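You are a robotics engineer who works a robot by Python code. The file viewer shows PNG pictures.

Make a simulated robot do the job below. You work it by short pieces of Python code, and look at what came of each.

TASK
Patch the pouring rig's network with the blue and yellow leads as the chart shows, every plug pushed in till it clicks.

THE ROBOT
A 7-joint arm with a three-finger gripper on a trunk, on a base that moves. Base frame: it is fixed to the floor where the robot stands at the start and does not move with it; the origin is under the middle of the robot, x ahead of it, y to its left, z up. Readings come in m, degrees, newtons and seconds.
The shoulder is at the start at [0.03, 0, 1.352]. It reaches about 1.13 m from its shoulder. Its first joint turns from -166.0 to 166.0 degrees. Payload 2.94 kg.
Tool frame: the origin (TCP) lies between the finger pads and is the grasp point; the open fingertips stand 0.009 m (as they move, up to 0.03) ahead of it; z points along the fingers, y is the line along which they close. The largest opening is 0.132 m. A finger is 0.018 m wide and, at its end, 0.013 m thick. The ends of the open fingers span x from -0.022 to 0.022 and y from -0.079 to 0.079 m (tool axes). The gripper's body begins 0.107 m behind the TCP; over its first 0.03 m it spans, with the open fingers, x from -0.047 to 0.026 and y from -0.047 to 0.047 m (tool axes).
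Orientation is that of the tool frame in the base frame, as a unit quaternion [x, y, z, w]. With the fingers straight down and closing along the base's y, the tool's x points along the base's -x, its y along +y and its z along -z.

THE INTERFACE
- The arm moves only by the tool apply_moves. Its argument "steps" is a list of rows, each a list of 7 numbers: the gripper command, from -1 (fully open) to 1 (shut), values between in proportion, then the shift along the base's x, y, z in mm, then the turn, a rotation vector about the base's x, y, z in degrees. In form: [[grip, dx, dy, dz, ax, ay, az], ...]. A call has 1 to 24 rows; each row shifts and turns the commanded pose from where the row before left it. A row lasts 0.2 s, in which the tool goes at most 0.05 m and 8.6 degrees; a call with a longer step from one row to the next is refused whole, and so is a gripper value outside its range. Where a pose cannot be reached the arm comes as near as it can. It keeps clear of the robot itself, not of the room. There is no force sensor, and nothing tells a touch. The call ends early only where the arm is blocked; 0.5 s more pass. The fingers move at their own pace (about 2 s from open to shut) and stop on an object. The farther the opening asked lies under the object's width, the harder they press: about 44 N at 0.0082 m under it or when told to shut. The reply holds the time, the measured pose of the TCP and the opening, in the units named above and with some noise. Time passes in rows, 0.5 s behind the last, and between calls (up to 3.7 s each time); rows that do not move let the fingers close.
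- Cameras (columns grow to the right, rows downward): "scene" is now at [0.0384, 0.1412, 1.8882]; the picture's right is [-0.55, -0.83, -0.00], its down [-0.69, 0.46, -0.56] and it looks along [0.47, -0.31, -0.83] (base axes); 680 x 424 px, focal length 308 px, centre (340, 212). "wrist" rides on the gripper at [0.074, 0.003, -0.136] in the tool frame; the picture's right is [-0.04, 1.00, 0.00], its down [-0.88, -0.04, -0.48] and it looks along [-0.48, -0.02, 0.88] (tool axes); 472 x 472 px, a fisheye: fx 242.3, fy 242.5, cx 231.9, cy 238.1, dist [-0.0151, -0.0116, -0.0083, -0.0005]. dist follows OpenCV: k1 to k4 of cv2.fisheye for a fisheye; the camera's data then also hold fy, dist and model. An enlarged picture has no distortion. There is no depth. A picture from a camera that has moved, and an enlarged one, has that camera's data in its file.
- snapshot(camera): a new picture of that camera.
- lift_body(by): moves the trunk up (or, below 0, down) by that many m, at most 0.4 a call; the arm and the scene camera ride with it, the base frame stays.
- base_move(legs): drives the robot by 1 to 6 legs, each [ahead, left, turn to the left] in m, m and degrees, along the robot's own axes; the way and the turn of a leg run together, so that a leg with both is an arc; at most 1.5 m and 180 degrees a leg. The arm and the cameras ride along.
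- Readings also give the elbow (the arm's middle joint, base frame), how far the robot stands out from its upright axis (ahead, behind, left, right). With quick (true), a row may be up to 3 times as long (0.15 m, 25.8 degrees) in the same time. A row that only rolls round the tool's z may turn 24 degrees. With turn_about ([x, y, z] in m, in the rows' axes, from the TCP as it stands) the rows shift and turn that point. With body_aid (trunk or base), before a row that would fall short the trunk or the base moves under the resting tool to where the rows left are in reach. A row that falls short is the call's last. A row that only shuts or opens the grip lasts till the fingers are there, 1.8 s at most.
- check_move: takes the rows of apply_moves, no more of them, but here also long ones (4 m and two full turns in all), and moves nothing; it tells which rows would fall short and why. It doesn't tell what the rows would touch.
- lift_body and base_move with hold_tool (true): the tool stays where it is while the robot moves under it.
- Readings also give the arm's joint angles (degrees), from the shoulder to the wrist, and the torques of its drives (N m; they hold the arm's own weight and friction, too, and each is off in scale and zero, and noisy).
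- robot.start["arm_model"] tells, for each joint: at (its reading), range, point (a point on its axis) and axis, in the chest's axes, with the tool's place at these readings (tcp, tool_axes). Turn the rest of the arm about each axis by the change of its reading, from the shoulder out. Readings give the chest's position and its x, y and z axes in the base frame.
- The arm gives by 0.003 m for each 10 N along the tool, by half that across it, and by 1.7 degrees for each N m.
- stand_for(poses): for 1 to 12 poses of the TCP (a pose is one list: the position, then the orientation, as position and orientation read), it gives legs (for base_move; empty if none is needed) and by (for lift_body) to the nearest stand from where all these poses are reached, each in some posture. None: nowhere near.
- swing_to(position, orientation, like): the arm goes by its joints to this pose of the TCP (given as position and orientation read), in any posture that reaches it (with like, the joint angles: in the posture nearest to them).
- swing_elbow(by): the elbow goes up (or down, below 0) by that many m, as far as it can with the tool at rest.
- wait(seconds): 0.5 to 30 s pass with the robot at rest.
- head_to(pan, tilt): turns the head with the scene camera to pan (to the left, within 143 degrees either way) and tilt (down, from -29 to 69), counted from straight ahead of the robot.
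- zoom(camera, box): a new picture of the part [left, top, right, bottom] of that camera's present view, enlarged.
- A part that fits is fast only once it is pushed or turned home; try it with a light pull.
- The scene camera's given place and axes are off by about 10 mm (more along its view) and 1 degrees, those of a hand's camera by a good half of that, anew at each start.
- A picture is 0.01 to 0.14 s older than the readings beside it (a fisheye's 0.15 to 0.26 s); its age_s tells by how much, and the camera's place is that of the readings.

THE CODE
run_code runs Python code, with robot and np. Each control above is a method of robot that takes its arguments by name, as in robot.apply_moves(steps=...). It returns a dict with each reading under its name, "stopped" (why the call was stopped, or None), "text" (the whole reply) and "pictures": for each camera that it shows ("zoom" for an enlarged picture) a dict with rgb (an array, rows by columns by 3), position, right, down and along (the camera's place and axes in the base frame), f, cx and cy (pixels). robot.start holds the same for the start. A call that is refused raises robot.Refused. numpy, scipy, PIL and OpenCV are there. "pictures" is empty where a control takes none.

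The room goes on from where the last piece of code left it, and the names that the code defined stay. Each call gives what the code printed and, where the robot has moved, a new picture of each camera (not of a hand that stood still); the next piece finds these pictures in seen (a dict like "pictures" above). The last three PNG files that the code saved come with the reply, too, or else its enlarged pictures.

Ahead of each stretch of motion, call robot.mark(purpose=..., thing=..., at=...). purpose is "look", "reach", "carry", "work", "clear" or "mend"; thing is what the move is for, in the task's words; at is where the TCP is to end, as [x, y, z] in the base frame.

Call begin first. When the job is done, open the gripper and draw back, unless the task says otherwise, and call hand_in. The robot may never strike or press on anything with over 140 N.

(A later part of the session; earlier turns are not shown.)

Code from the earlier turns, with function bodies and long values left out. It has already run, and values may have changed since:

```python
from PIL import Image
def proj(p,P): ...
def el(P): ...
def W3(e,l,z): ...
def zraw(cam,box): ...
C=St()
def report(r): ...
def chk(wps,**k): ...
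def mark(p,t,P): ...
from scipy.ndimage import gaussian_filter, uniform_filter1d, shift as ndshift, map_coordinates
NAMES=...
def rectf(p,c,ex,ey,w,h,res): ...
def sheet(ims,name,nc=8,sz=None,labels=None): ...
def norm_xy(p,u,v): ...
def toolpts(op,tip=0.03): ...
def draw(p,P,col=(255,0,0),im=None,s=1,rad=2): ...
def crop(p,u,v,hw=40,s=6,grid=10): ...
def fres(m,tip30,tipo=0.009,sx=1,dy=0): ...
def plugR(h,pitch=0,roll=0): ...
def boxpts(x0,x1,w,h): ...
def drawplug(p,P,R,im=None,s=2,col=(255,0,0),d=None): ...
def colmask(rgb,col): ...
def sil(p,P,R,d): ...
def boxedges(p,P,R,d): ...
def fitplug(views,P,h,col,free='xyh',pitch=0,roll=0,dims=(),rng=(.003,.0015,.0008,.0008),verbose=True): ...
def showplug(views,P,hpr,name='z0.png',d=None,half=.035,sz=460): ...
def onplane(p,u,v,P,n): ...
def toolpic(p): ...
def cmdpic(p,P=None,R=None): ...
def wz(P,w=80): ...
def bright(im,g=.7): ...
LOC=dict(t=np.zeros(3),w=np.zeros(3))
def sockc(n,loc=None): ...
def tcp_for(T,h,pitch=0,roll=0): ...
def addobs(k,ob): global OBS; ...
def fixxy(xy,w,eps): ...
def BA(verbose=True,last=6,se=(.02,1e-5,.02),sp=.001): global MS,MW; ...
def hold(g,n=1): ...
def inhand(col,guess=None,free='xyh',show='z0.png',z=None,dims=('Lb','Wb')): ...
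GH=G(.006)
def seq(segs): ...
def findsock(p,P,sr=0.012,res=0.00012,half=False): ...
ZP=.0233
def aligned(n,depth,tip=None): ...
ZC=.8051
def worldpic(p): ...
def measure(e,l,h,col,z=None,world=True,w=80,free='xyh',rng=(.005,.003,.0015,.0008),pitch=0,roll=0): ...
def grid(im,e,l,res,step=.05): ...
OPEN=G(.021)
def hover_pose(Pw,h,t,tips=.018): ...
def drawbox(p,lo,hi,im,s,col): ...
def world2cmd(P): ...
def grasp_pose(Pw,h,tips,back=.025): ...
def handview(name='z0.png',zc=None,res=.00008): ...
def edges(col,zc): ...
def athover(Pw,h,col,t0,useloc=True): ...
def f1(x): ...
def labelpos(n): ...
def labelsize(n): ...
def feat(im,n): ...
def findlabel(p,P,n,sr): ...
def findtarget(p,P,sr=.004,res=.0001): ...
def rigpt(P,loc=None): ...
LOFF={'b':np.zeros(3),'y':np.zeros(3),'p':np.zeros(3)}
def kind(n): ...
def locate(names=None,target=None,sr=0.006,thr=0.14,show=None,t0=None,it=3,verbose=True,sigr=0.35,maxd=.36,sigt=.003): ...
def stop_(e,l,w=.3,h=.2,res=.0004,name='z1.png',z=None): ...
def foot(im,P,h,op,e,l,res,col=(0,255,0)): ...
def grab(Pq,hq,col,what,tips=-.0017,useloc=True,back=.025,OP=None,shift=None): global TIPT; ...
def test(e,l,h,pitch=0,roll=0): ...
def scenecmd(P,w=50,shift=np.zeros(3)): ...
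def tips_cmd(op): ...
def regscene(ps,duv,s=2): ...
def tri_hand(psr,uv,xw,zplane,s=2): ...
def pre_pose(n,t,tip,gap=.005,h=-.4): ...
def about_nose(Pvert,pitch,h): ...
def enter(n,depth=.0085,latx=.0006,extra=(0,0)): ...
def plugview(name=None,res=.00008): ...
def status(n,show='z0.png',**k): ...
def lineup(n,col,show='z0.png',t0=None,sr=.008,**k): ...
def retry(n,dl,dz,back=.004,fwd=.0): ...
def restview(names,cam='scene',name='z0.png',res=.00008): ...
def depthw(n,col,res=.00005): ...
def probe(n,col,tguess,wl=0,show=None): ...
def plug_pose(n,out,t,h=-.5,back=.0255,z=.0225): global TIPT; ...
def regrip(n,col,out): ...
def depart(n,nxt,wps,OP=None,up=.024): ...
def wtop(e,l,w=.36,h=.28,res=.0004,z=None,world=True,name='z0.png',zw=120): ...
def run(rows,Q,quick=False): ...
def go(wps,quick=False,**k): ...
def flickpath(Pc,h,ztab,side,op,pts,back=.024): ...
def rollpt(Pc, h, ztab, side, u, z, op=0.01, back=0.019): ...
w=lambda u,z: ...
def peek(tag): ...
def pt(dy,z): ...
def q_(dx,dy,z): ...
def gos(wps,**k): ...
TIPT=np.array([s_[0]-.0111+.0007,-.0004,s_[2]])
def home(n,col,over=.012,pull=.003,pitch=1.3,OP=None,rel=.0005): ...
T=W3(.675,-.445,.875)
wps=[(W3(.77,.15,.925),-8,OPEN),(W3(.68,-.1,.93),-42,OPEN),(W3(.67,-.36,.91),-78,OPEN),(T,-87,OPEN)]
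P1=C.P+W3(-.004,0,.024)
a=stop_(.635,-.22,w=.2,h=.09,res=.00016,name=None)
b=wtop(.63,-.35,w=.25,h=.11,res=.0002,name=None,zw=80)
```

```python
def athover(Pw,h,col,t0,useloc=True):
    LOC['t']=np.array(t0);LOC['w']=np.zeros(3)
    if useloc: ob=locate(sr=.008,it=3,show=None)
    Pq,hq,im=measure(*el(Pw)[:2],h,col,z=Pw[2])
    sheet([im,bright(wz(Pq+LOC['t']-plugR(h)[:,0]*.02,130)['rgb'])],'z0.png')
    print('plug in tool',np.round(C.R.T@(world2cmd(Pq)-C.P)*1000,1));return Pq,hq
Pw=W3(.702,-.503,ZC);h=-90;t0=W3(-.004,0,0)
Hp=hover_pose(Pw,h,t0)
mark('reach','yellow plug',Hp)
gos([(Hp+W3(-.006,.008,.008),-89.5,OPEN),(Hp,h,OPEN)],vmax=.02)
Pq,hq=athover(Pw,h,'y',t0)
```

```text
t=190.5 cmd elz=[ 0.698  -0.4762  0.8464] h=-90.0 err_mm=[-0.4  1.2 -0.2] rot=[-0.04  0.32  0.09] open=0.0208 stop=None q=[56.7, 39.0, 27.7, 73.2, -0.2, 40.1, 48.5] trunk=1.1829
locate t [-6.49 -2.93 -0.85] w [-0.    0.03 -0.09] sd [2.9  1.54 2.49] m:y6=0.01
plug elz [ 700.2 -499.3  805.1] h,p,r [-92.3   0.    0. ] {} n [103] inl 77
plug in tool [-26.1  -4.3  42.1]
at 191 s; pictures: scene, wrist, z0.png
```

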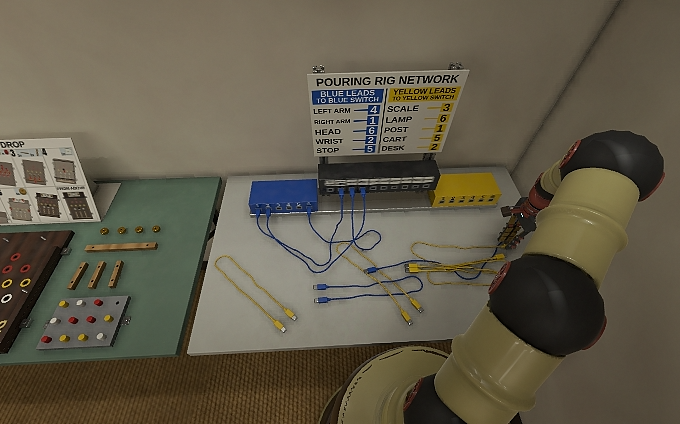

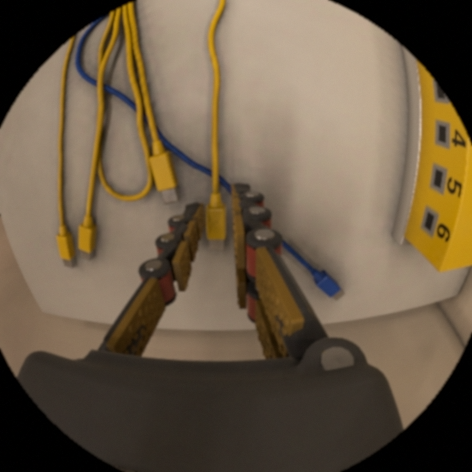

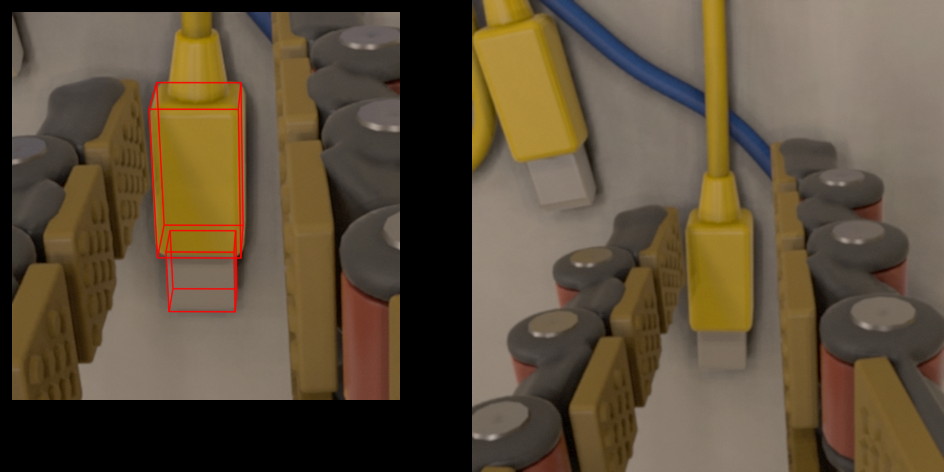

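```python
def grab(Pq,hq,col,what,tips=-.0017,useloc=True,back=.0268,OP=None,shift=None):
    global TIPT
    OP=OP or C.g
    hg=hq[0]+(np.degrees(LOC['w'][2]) if useloc else 0);hg+=360*round((C.h-hg)/360)
    gp=grasp_pose(Pq,hg,tips,back)
    if shift is not None: gp=gp+shift
    wps=[(gp,hg,OP)]
    if C.P[2]-gp[2]>.010:
        mid=gp.copy();mid[2]=(gp[2]+C.P[2])/2+.003;wps=[(mid,hg,OP)]+wps
    mark('reach',what,gp)
    r=seq([('go',wps,dict(vmax=.007)),('grip',GH),('rest',1)]);print(r['joint torques'])
    z=ZP+max(tips,0)
    if useloc:
        ob=locate(sr=.01)
        zin=(C.R.T@(world2cmd(Pq)-C.P));print('plug in tool by sockets',zin*1000)
        if tips>0 and ob and LOC['sd'][2]<.8: z=zin[2]
    xf,ys,xt,ym=edges(col,z+.0001)
    TIPT=np.array([xf-.0116,-.0004,z+.0001]);print('TIPT',TIPT*1000)
    return handview('z1.png',zc=z)[0]
grab(Pq,hq,'y','yellow plug',tips=.0056,useloc=False)
ps=scenecmd(C.P+C.R@[-.012,0,.022],30,LOC['t'])
Image.fromarray(bright(ps['rgb'],.55)).resize((1360,848),Image.BICUBIC).save('z0.png')
```

```text
t=193.1 cmd elz=[ 0.6947 -0.4755  0.8332] h=-92.3 err_mm=[-0.4  1.5  0.6] rot=[ 0.14  0.18 -0.07] open=0.0149 stop=None q=[57.0, 39.7, 28.2, 73.1, 0.3, 38.9, 50.4] trunk=1.1829
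[0.36, -32.67, -23.72, -9.66, 0.03, 0.03, 0.09]
held: front x -26.45  side y -7.63 -7.66  nose end x -37.90 nose side y -6.05
TIPT [-38.0543  -0.4     29.    ]
at 193 s; pictures: scene, wrist, z1.png, z0.png
```

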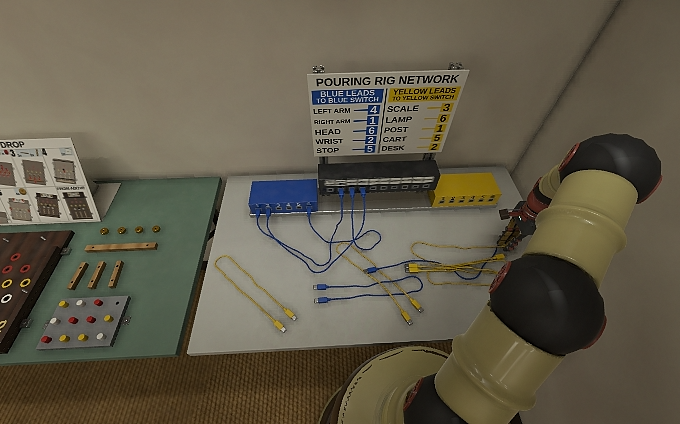

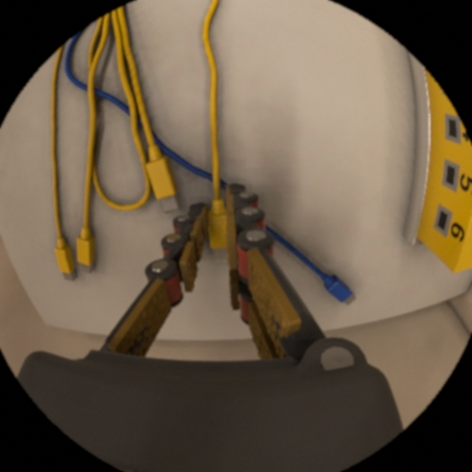

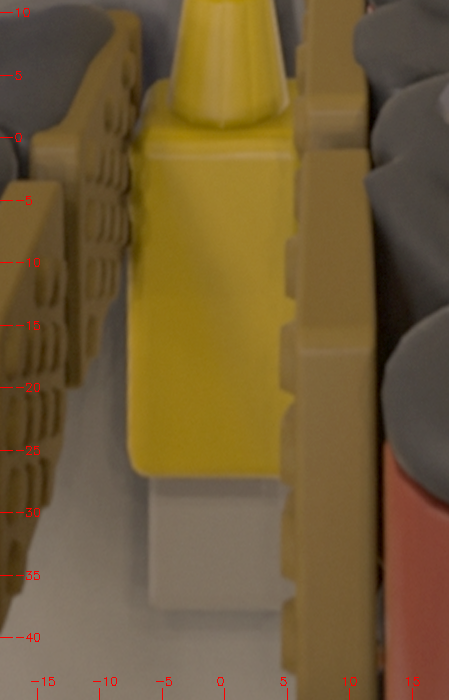

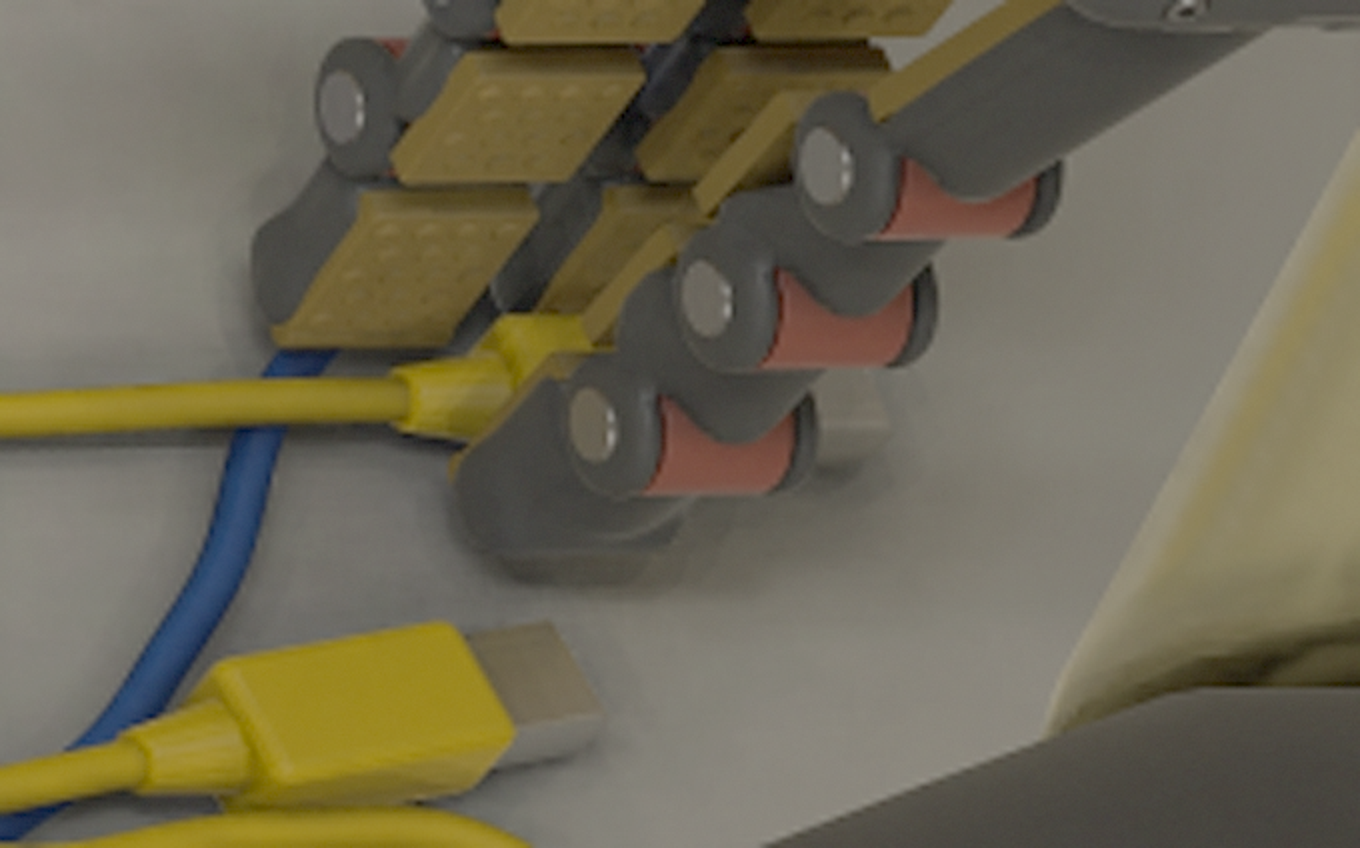

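```python
def tp(ps,x,y,z,s=2): return np.round(proj(ps,C.P+C.R@np.array([x,y,z])/1000)[0]*s,1)
print('pad bottom',tp(ps,22,7,29.7),tp(ps,4,7,29.7),' thumb',tp(ps,9,-7.6,29.7))
for z in (27,28,29,30): print(z,'plug top far edge',tp(ps,0,6.7-.3,z-6.1+.3),'nose end near top',tp(ps,-38.5,-6.2,z-4))
print(np.round(C.R.T@ps['along'],2))
```

```text
pad bottom [264.4 351.4] [431.7 349.9]  thumb [429.8 468.7]
27 plug top far edge [504.5 313.2] nose end near top [899.  421.2]
28 plug top far edge [500.5 318.1] nose end near top [894.7 426. ]
29 plug top far edge [496.5 323. ] nose end near top [890.4 430.8]
30 plug top far edge [492.5 327.8] nose end near top [886.1 435.6]
[-0.01  0.6   0.8 ]
at 193 s; pictures: none, as the robot has not moved
```

```python
def settip(col,z):
    global TIPT
    xf,ys,xt,ym=edges(col,z);TIPT=np.array([xf-.0116,(ys[0]+ys[1])/2+.0071,z]);TIPT[1]=.5*(TIPT[1]-.0004);print('TIPT',np.round(TIPT*1000,2))
settip('y',.0273)
n='y2';t0=W3(-.001,-.002,0)
pre=pre_pose(n,t0,TIPT)
wps=[(C.P+W3(.002,.004,.028),C.h+5,GH),(W3(.745,-.41,.89),-45,GH),(pre+W3(-.022,-.008,.006),-5,GH),(pre,-.4,GH)]
chk(wps)
mark('carry','yellow plug to yellow socket 2',pre)
gos(wps,vmax=.03)
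lineup(n,'y',t0=t0);
```

```text
held: front x -25.46  side y -7.40 -7.43  nose end x -36.76 nose side y -5.85
TIPT [-37.06  -0.36  27.3 ]
13 rows: every row is in reach
t=196.3 cmd elz=[ 0.8296 -0.3264  0.8747] h=-0.4 err_mm=[-0.7  2.4  0.1] rot=[-0.17  0.44 -0.03] open=0.0149 stop=None q=[40.0, 40.4, 25.0, 69.2, -0.3, 45.4, -24.4] trunk=1.1814
locate t [-2.82 -1.09 -1.36] w [-0.05 -0.01  0.05] sd [2.39 2.2  1.65] m:DESK=0.00
held: front x -25.50  side y -7.29 -7.27  nose end x -36.55 nose side y -7.50
socket in tool [-40.25   0.59  28.65]  miss (ahead, left, up) mm [ 3.19  0.93 -1.35]
at 196 s; pictures: scene, wrist, z2.png, z0.png
```

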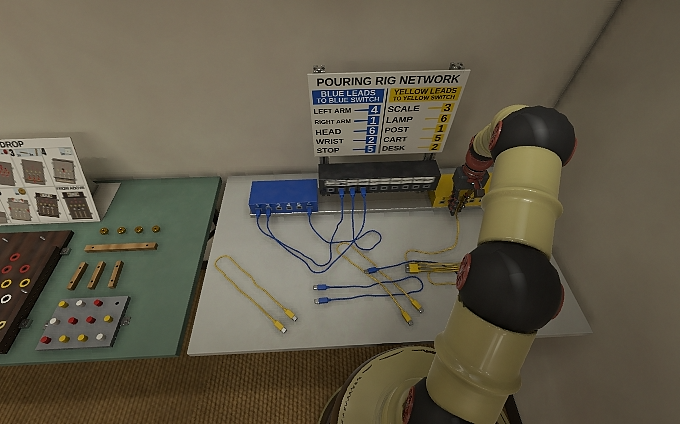

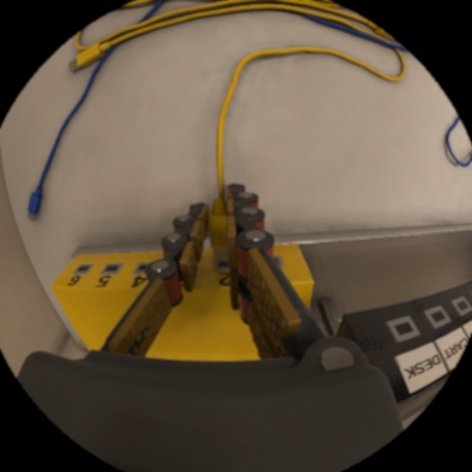

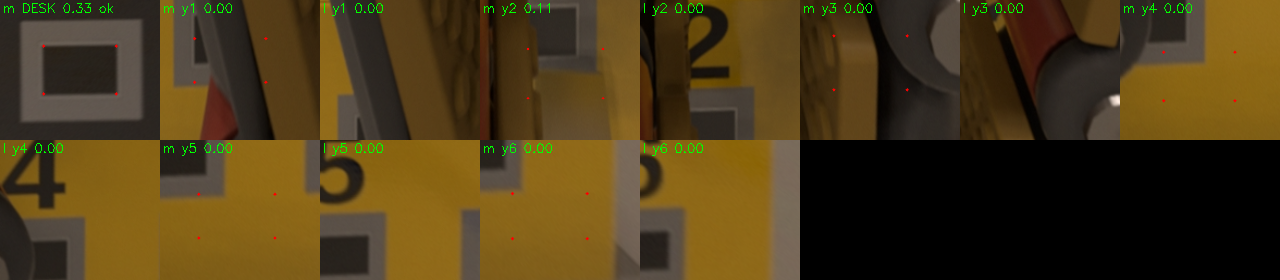

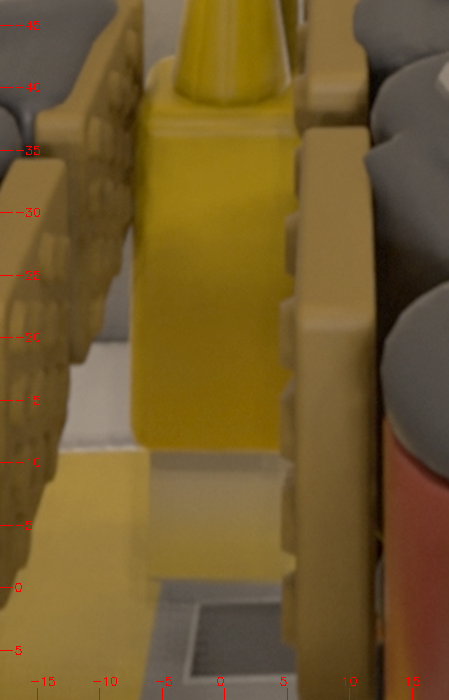

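```python
print(LOFF)
ob=locate(names=NAMES[16:],target='y2',t0=W3(.002,.002,0),sr=.012,show='z2.png',sigt=.01)
ob=locate(names=NAMES[6:16],t0=W3(.002,.002,0),sr=.012,show='z1.png',sigt=.01)
ob=locate(target='y2',t0=W3(.002,.002,0),sr=.012,show='z0.png',sigt=.01)
```

```text
{'b': array([0., 0., 0.]), 'y': array([0., 0., 0.]), 'p': array([0., 0., 0.])}
locate t [ 3.27  0.69 -3.46] w [ 0.04 -0.09  1.32] sd [0.36 0.19 0.53] m:y2=0.03 l:y4=0.13 m:y5=0.10 l:y5=0.05 m:y6=0.04 l:y6=0.06
locate t [-0.    1.71 -3.42] w [-0.01  0.    0.  ] sd [6.8  6.33 4.67] m:DESK=0.00
locate t [ 3.12  0.73 -3.7 ] w [-0.01 -0.35  1.34] sd [0.11 0.17 0.17] m:DESK=0.02 m:y2=0.02 l:y4=0.11 m:y5=0.07 l:y5=0.02 m:y6=0.07 l:y6=0.08
at 196 s; pictures: z2.png, z1.png, z0.png
```

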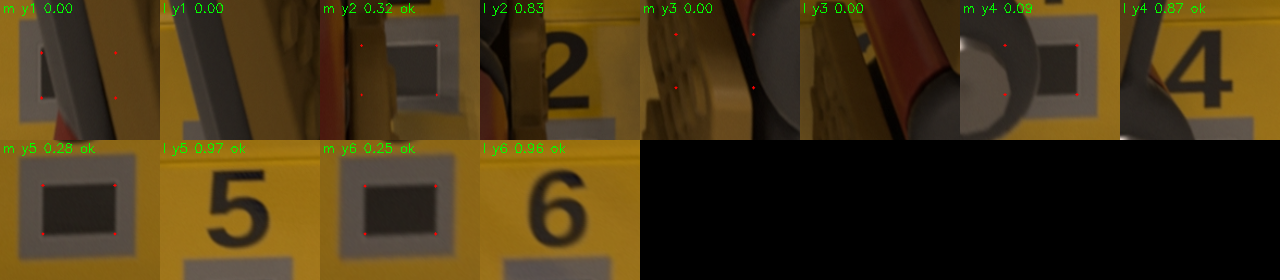

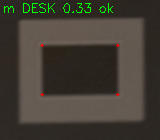

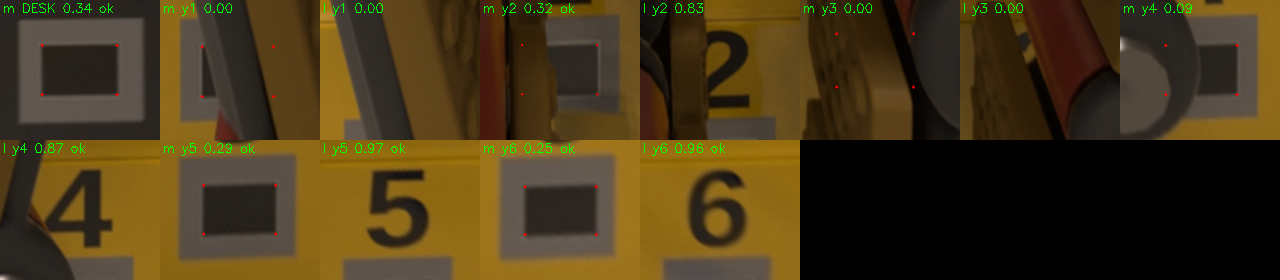

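```python
r=robot.wait(seconds=.5);report(r)
lineup(n,'y',t0=W3(.001,0,-.001),sr=.012,sigt=.006);
```

```text
t=196.8 cmd elz=[ 0.8296 -0.3264  0.8747] h=-0.4 err_mm=[-0.4  2.2  0.5] rot=[-0.14  0.21 -0.14] open=0.0149 stop=None q=[40.0, 40.3, 25.1, 69.3, -0.1, 45.1, -24.3] trunk=1.1809
locate t [-4.72 -2.34 -0.95] w [-0.04 -0.16 -0.27] sd [0.09 0.14 0.16] m:DESK=0.03 m:y2=0.09 l:y2=0.17 m:y4=0.03 l:y4=0.04 m:y5=0.02 l:y5=0.07 m:y6=0.10 l:y6=0.08
held: front x -25.57  side y -7.35 -7.22  nose end x -38.12 nose side y -6.10
socket in tool [-38.44  -0.91  28.12]  miss (ahead, left, up) mm [ 1.37 -0.57 -0.82]
at 197 s; pictures: scene, wrist, z2.png, z0.png
```

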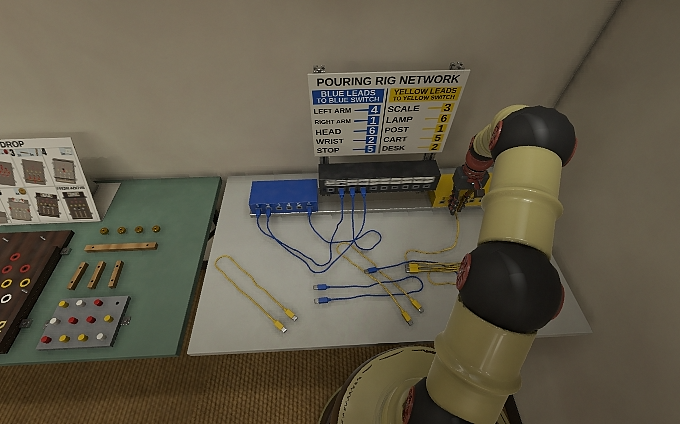

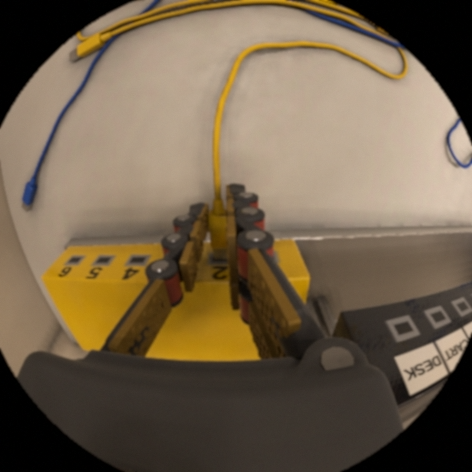

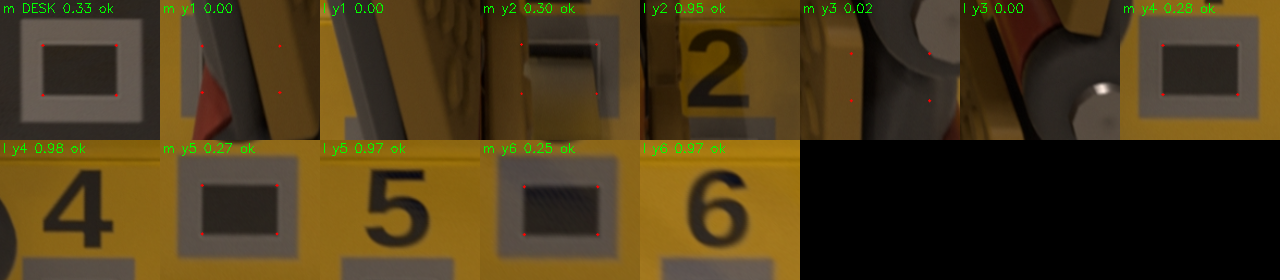

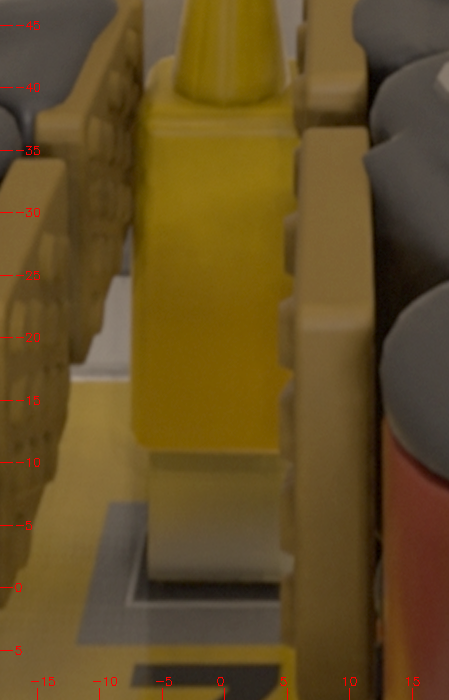

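```python
def gos(wps,**k):
    """go, then stand still so that the hand camera's (late) picture shows the pose reached"""
    go(wps,**k);r=robot.wait(seconds=.5);C.r=r;return r
d,im=enter(n)
if d>2.8: ok=home(n,'y')
```

```text
t=197.8 cmd elz=[ 0.8395 -0.3272  0.8739] h=-0.3 err_mm=[-10.1   2.2   2.7] rot=[ 0.21  1.07 -0.23] open=0.0154 stop=None q=[39.8, 41.9, 24.2, 67.7, -0.5, 47.0, -23.8] trunk=1.1825
[-5.21, -35.38, -29.47, -17.35, 1.55, -4.55, 0.07]
t [ 3.6 -3.  -1.5] sd [0.11 0.17 0.18] nose depth -0.28  socket left -0.34 up -0.00
at 198 s; pictures: scene, wrist, z0.png
```

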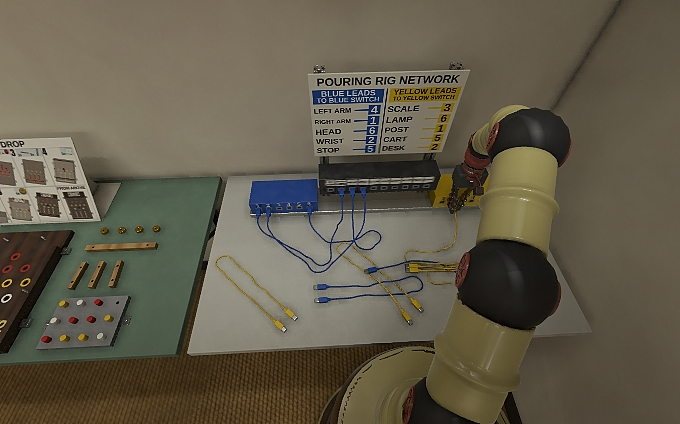

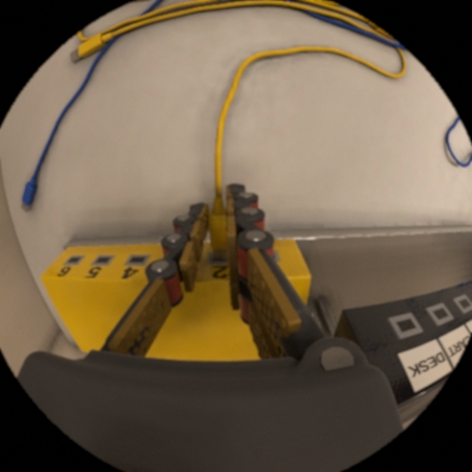

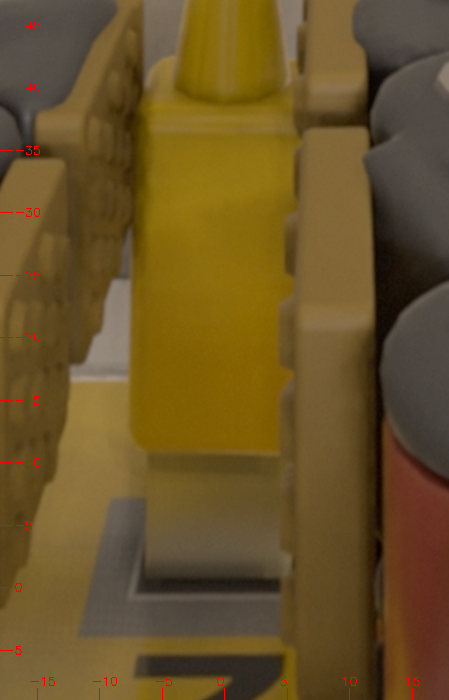

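```python
d,im=retry(n,-.0005,.0009,back=.007,fwd=0)
if d>2.8: ok=home(n,'y')
```

```text
t=199.5 cmd elz=[ 0.8395 -0.3277  0.8748] h=-0.3 err_mm=[-4.9  3.6  0. ] rot=[ 0.15  0.6  -0.12] open=0.0154 stop=None q=[39.8, 41.7, 24.3, 67.7, -0.2, 46.5, -24.1] trunk=1.1828
[-0.99, -36.45, -27.97, -14.25, 0.19, -1.67, 0.18]
t [-1.5 -3.4 -0.1] sd [0.1  0.16 0.17] nose depth 5.07  socket left -0.22 up 0.13
t=200.5 cmd elz=[ 0.8532 -0.3274  0.874 ] h=-0.3 err_mm=[-13.2   2.9   1.3] rot=[ 0.3   1.69 -0.11] open=0.0154 stop=None q=[39.6, 43.3, 23.6, 66.0, 0.1, 47.6, -24.2] trunk=1.183
t [ 7.1 -3.  -0.9] sd [0.11 0.15 0.13] nose depth 10.20  socket left -0.27 up -0.38
   force ~22.2 N  j4 -20.8 j5 2.26  body front -0.13 mm  pitch -0.64
t=201.2 cmd elz=[ 0.8388 -0.3274  0.8746] h=-0.3 err_mm=[1.1 3.2 0.6] rot=[-0.27  0.31 -0.  ] open=0.0149 stop=None q=[39.6, 42.0, 24.2, 67.3, -0.4, 46.4, -23.8] trunk=1.1807
t [-7.5 -3.  -0.4] sd [0.1  0.17 0.17] nose depth 10.48  socket left -0.18 up -0.04
   force ~-0.4 N  j4 -10.6 j5 0.48  body front 0.09 mm  pitch -0.37
t=202.3 cmd elz=[ 0.8423 -0.3274  0.8746] h=-0.3 err_mm=[-1.   2.1  0.9] rot=[-0.14  0.21 -0.12] open=0.021 stop=None q=[39.6, 42.0, 24.2, 67.2, -0.2, 46.3, -24.0] trunk=1.1808
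t [-4.9 -3.2 -0.1] sd [0.1  0.15 0.16] nose depth 11.44  socket left -0.39 up 0.11
   force ~0.1 N  j4 -11.0 j5 0.04  body front -0.06 mm  pitch -0.29
at 202 s; pictures: scene, wrist, z0.png
```

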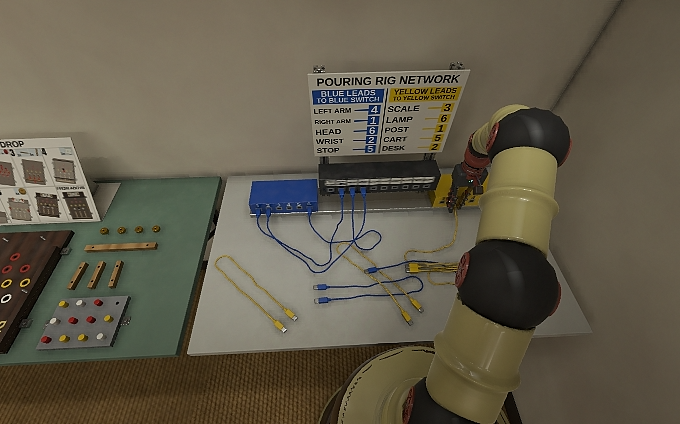

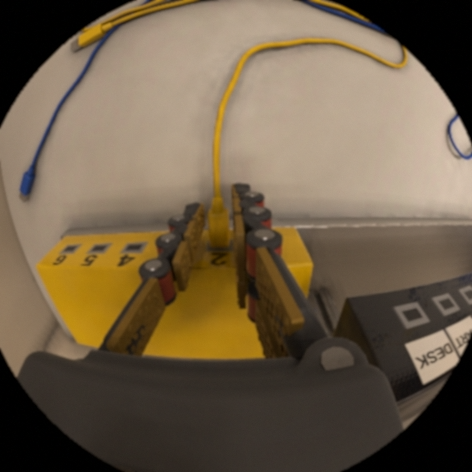

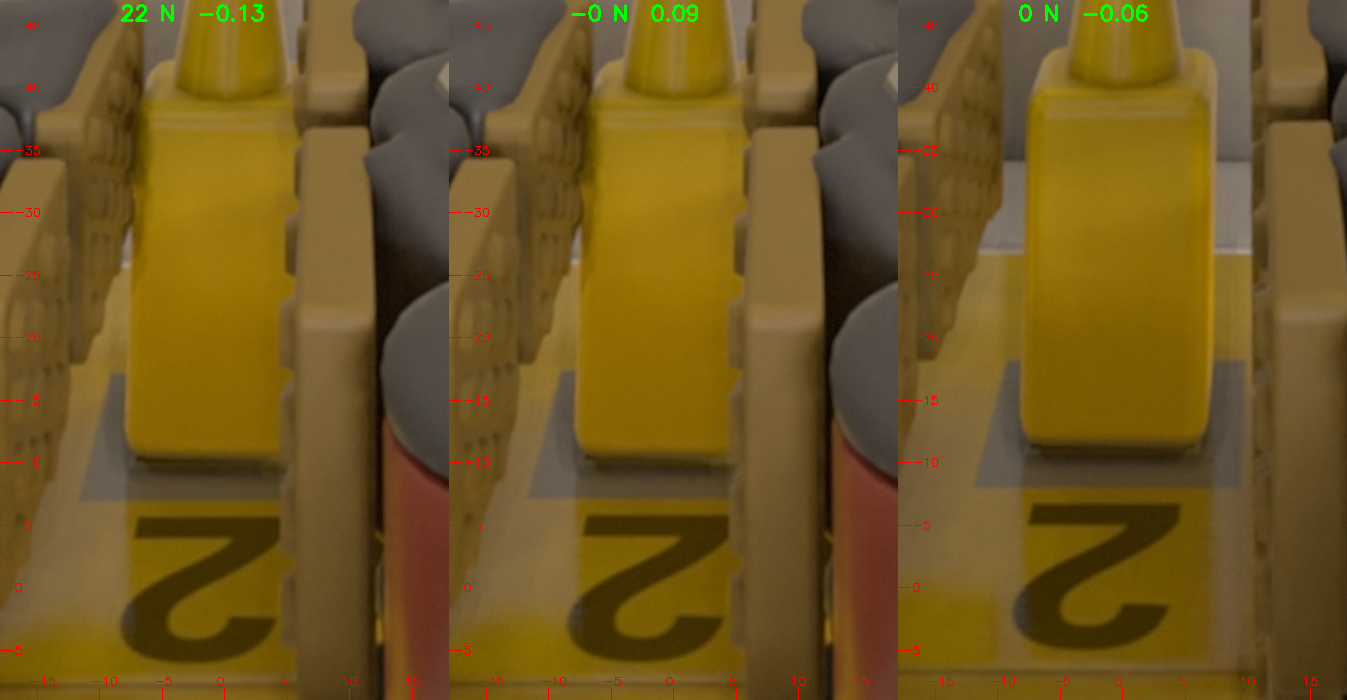

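```python
wtop(.70,-.36,w=.44,h=.22,res=.0004,name='z1.png');
Pq,hq,im=measure(.666,-.458,-80,'y',w=80)
Image.fromarray(im).save('z0.png')
```

```text
plug elz [ 666.6 -455.3  805.1] h,p,r [-77.2   0.    0. ] {} n [52] inl 39
at 202 s; pictures: z1.png, z0.png
```

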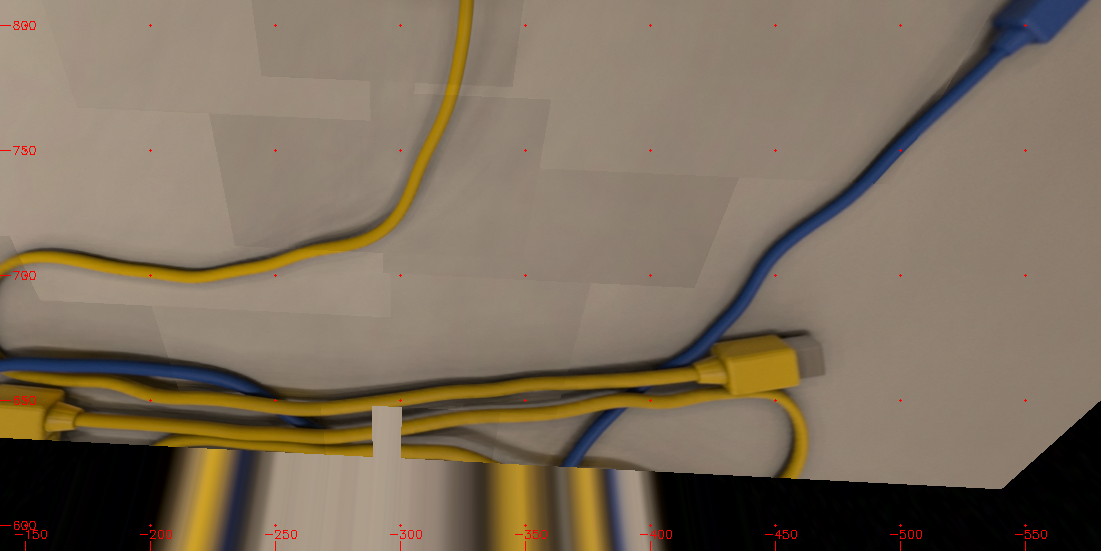

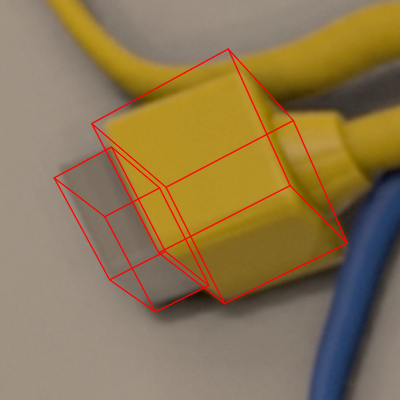

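```python
def depart(n,nxt,wps,OP=None,up=.024,**k):
    OP=OP or C.g
    P1=C.P+W3(-.004,0,up)
    mark('reach',nxt,wps[-1][0])
    return gos([(P1,C.h,OP,C.pitch,0)]+wps,**k)
Pw=W3(.6665,-.456,ZC);h=-81;t0=W3(-.005,-.001,.0005)
Hp=hover_pose(Pw,h,t0)
depart(n,'yellow plug',[(W3(.76,-.375,.90),-35,OPEN),(Hp+W3(.008,.003,.014),h+7,OPEN),(Hp,h,OPEN)])
Pq,hq=athover(Pw,h,'y',t0)
```

```text
t=205.2 cmd elz=[ 0.6573 -0.4305  0.8469] h=-81.0 err_mm=[0.5 2.4 0.9] rot=[-0.25  0.03  0.2 ] open=0.021 stop=None q=[56.1, 30.8, 32.6, 82.4, -0.1, 33.8, 40.1] trunk=1.1819
locate t [-7.22 -1.13 -0.71] w [ 0.1   0.06 -0.09] sd [1.28 1.13 1.44] m:y5=0.03 m:y6=0.04
plug elz [ 666.2 -455.   805.1] h,p,r [-82.1   0.    0. ] {} n [97] inl 81
plug in tool [-25.5  -2.5  42.6]
at 206 s; pictures: scene, wrist, z0.png
```

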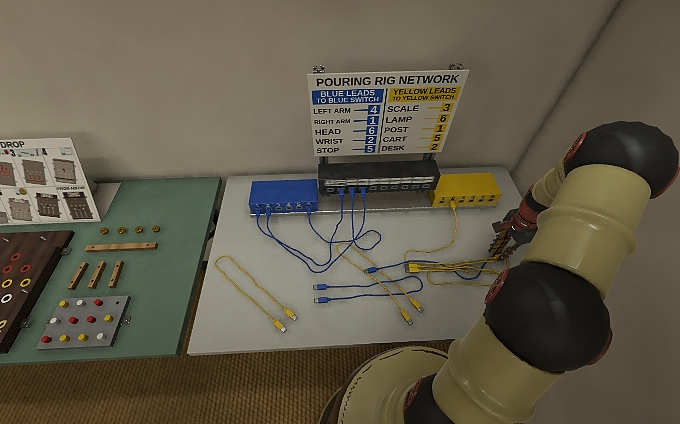

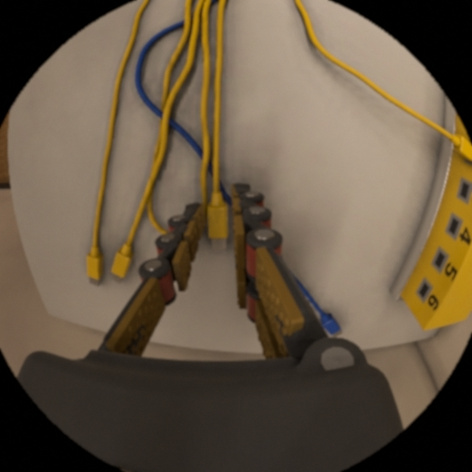

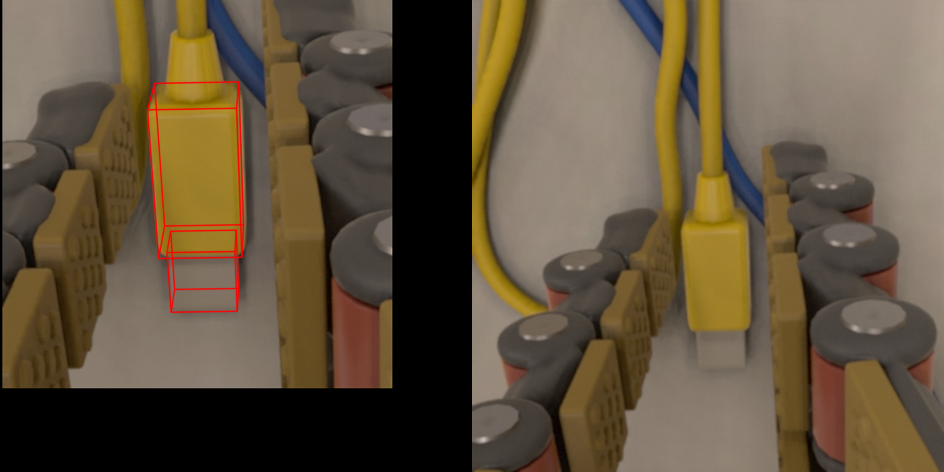

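```python
grab(Pq,hq,'y','yellow plug',tips=.0066,useloc=False)
ps=scenecmd(C.P+C.R@[-.012,0,.022],30,LOC['t'])
Image.fromarray(bright(ps['rgb'],.55)).resize((1360,848),Image.BICUBIC).save('z0.png')
print('thumb pad corner in/out',tp(ps,8.4,-6.9,29.3),tp(ps,8.4,-9.3,29.3),' finger pad bottom',tp(ps,21.5,7.4,29.3),tp(ps,4.5,7.4,29.3))
for z in (27,28,29,30): print(z,'plug top far edge',tp(ps,0,6.4,z-5.8),'nose end near top',tp(ps,TIPT[0]*1000+(29.9-z)*.66,-6.2,z-4))
```

```text
t=207.5 cmd elz=[ 0.6552 -0.4295  0.8342] h=-82.1 err_mm=[-2.1  1.4  1.5] rot=[0.03 0.25 0.01] open=0.0152 stop=None q=[56.2, 31.8, 33.1, 82.1, -0.1, 33.0, 41.1] trunk=1.1819
[0.11, -29.66, -22.44, -8.64, 0.04, 0.1, 0.09]
held: front x -27.36  side y -7.69 -7.83  nose end x -40.51 nose side y -6.45
TIPT [-38.9609  -0.4     30.    ]
thumb pad corner in/out [467.6 484.2] [478.9 504.4]  finger pad bottom [285.3 385.2] [436.  358.4]
27 plug top far edge [511.7 321.4] nose end near top [894.  376.3]
28 plug top far edge [507.8 326.2] nose end near top [895.7 379.9]
29 plug top far edge [504.  330.9] nose end near top [897.3 383.6]
30 plug top far edge [500.1 335.6] nose end near top [899.  387.2]
at 208 s; pictures: scene, wrist, z1.png, z0.png
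```

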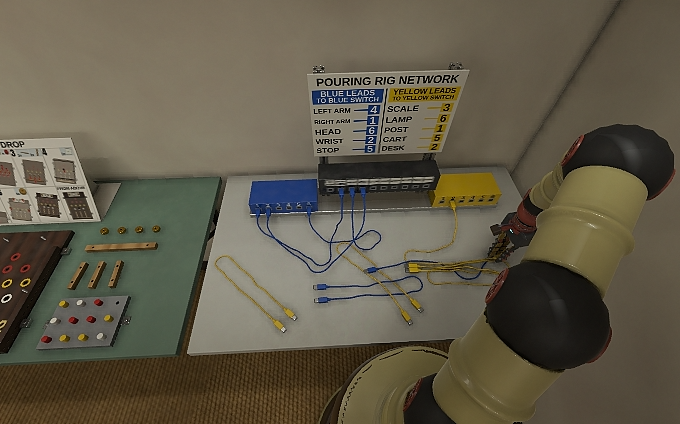

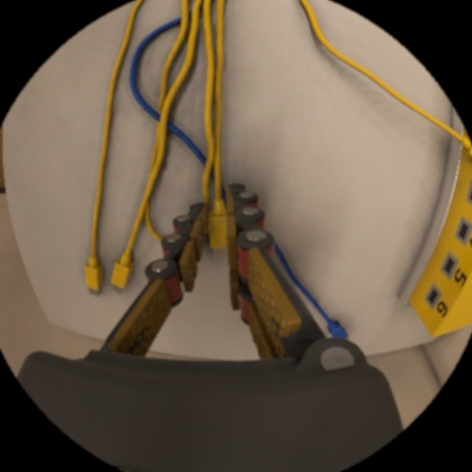

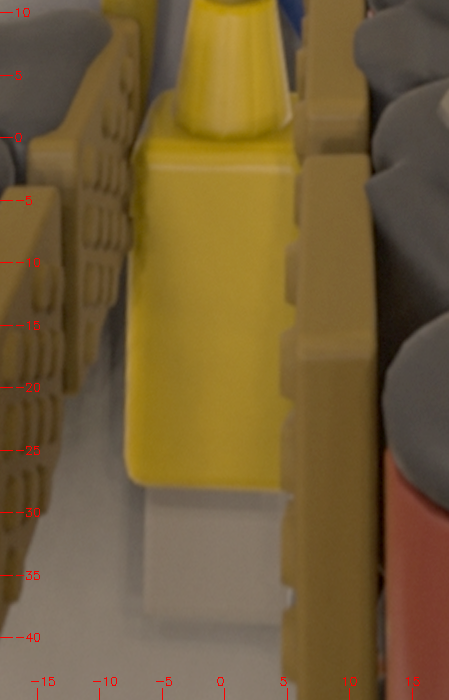

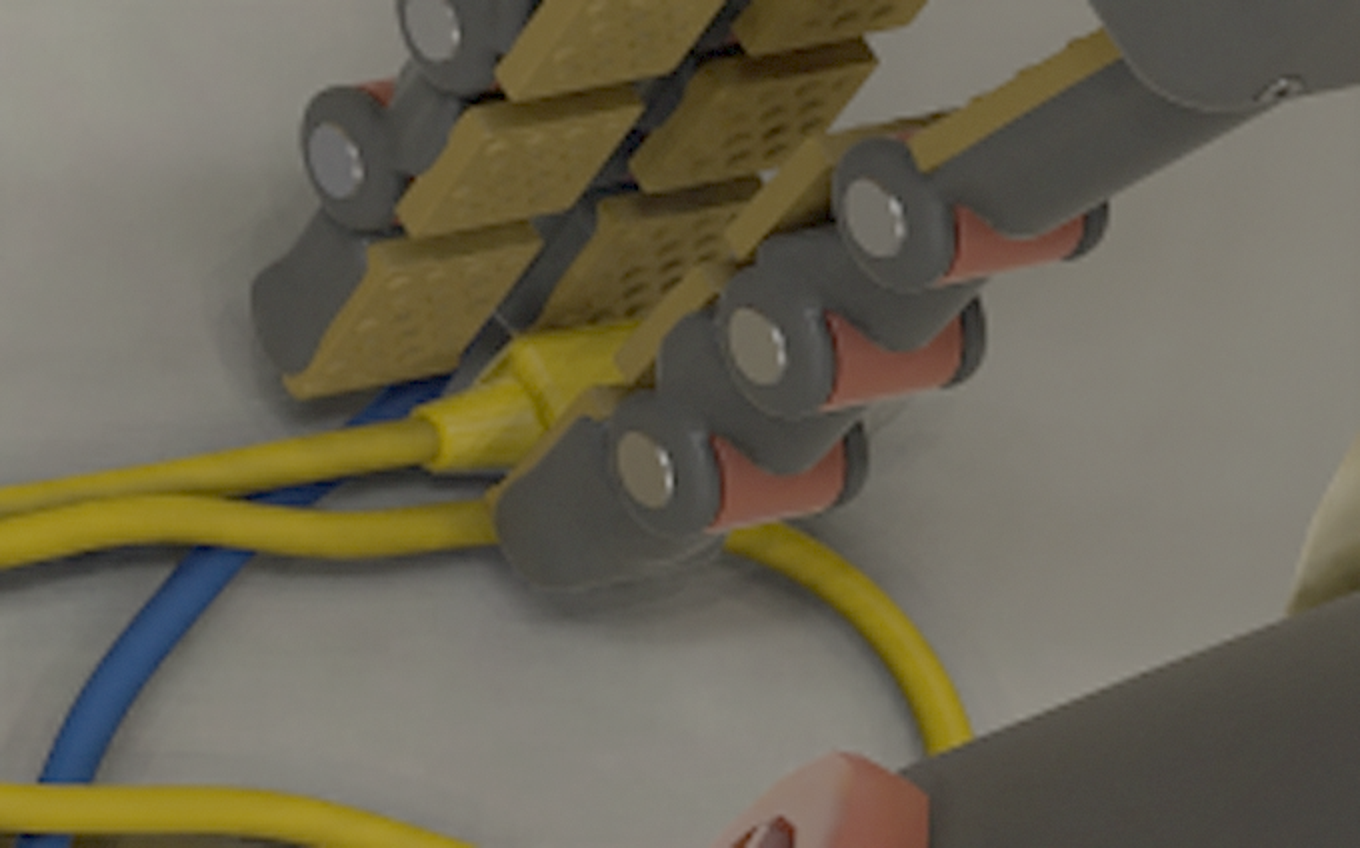

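```python
def tilt(col,zc=None):
    """held plug's yaw (nose toward tool +y positive) and roll, from its side and front edges"""
    zc=TIPT[2] if zc is None else zc
    p=toolpic(zraw('wrist',[184,195,264,275]));res=.00005;zt=zc-.0053;xf=TIPT[0]+.0116
    def edge(v,sg):
        g=sg*np.gradient(gaussian_filter(v,3));k=g.argmax();a=max(k-10,0);s_=g[a:k+11];w=np.clip(s_-.5*s_.max(),0,None);return (a+(w*np.arange(len(w))).sum()/w.sum()-len(v)//2)*res
    xs=xf+np.array([.003,.005,.007,.009,.011,.013])
    ys=[-.0075+edge(colmask(rectf(p,[x,-.0075,zt],[0,1,0],[-1,0,0],.003,.002,res)[0],col).mean(0),1) for x in xs]
    yaw=-np.degrees(np.polyfit(xs,ys,1)[0])
    yy=np.array([-.005,-.0035,-.002,-.0005,.001,.0025])
    xx=[xf-edge(colmask(rectf(p,[xf,y,zt],[-1,0,0],[0,1,0],.004,.0015,res)[0],col).mean(0),-1) for y in yy]
    sl=-np.degrees(np.polyfit(yy,xx,1)[0]);roll=(sl+yaw)/.64
    print('in hand: yaw %.1f  front slope %.1f  roll %.1f'%(yaw,sl,roll));return yaw,roll
settip('y',.0279)
n='DESK';t0=W3(-.003,-.0025,0)
pre=pre_pose(n,t0,TIPT)
wps=[(C.P+W3(.002,.004,.03),C.h+5,GH),(W3(.715,-.33,.925),-45,GH),(pre+W3(-.028,-.006,0),-5,GH),(pre,-.4,GH)]
chk(wps)
mark('carry','yellow plug to DESK socket',pre)
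gos(wps,vmax=.035)
lineup(n,'y',t0=t0);tilt('y')
```

```text
held: front x -26.12  side y -7.42 -7.55  nose end x -39.07 nose side y -6.15
TIPT [-37.72  -0.39  27.9 ]
12 rows: every row is in reach
t=210.4 cmd elz=[ 0.827  -0.2128  0.9653] h=-0.4 err_mm=[-0.1  1.8 -0.1] rot=[ 0.13 -0.1  -0.14] open=0.0152 stop=None q=[31.1, 27.7, 25.7, 78.1, 0.3, 48.1, -15.8] trunk=1.1822
locate t [-3.52 -3.16 -0.23] w [-0.43  0.23 -0.33] sd [0.21 0.17 0.16] m:STOP=0.24 l:STOP=0.14 m:SCAL=0.21 l:SCAL=0.23 m:LAMP=0.11 l:LAMP=0.25 m:POST=0.04 l:POST=0.34 m:DESK=1.51 m:y1=0.12 l:y1=0.20 l:y2=0.11 m:y3=0.08 l:y3=0.05 m:y4=0.10 l:y4=0.04 l:y5=0.13
held: front x -26.08  side y -7.48 -7.33  nose end x -37.53 nose side y -7.70
socket in tool [-42.1   -1.5   28.33]  miss (ahead, left, up) mm [ 4.37 -1.14 -0.43]
in hand: yaw -1.6  front slope 2.1  roll 0.7
at 211 s; pictures: scene, wrist, z2.png, z0.png
```

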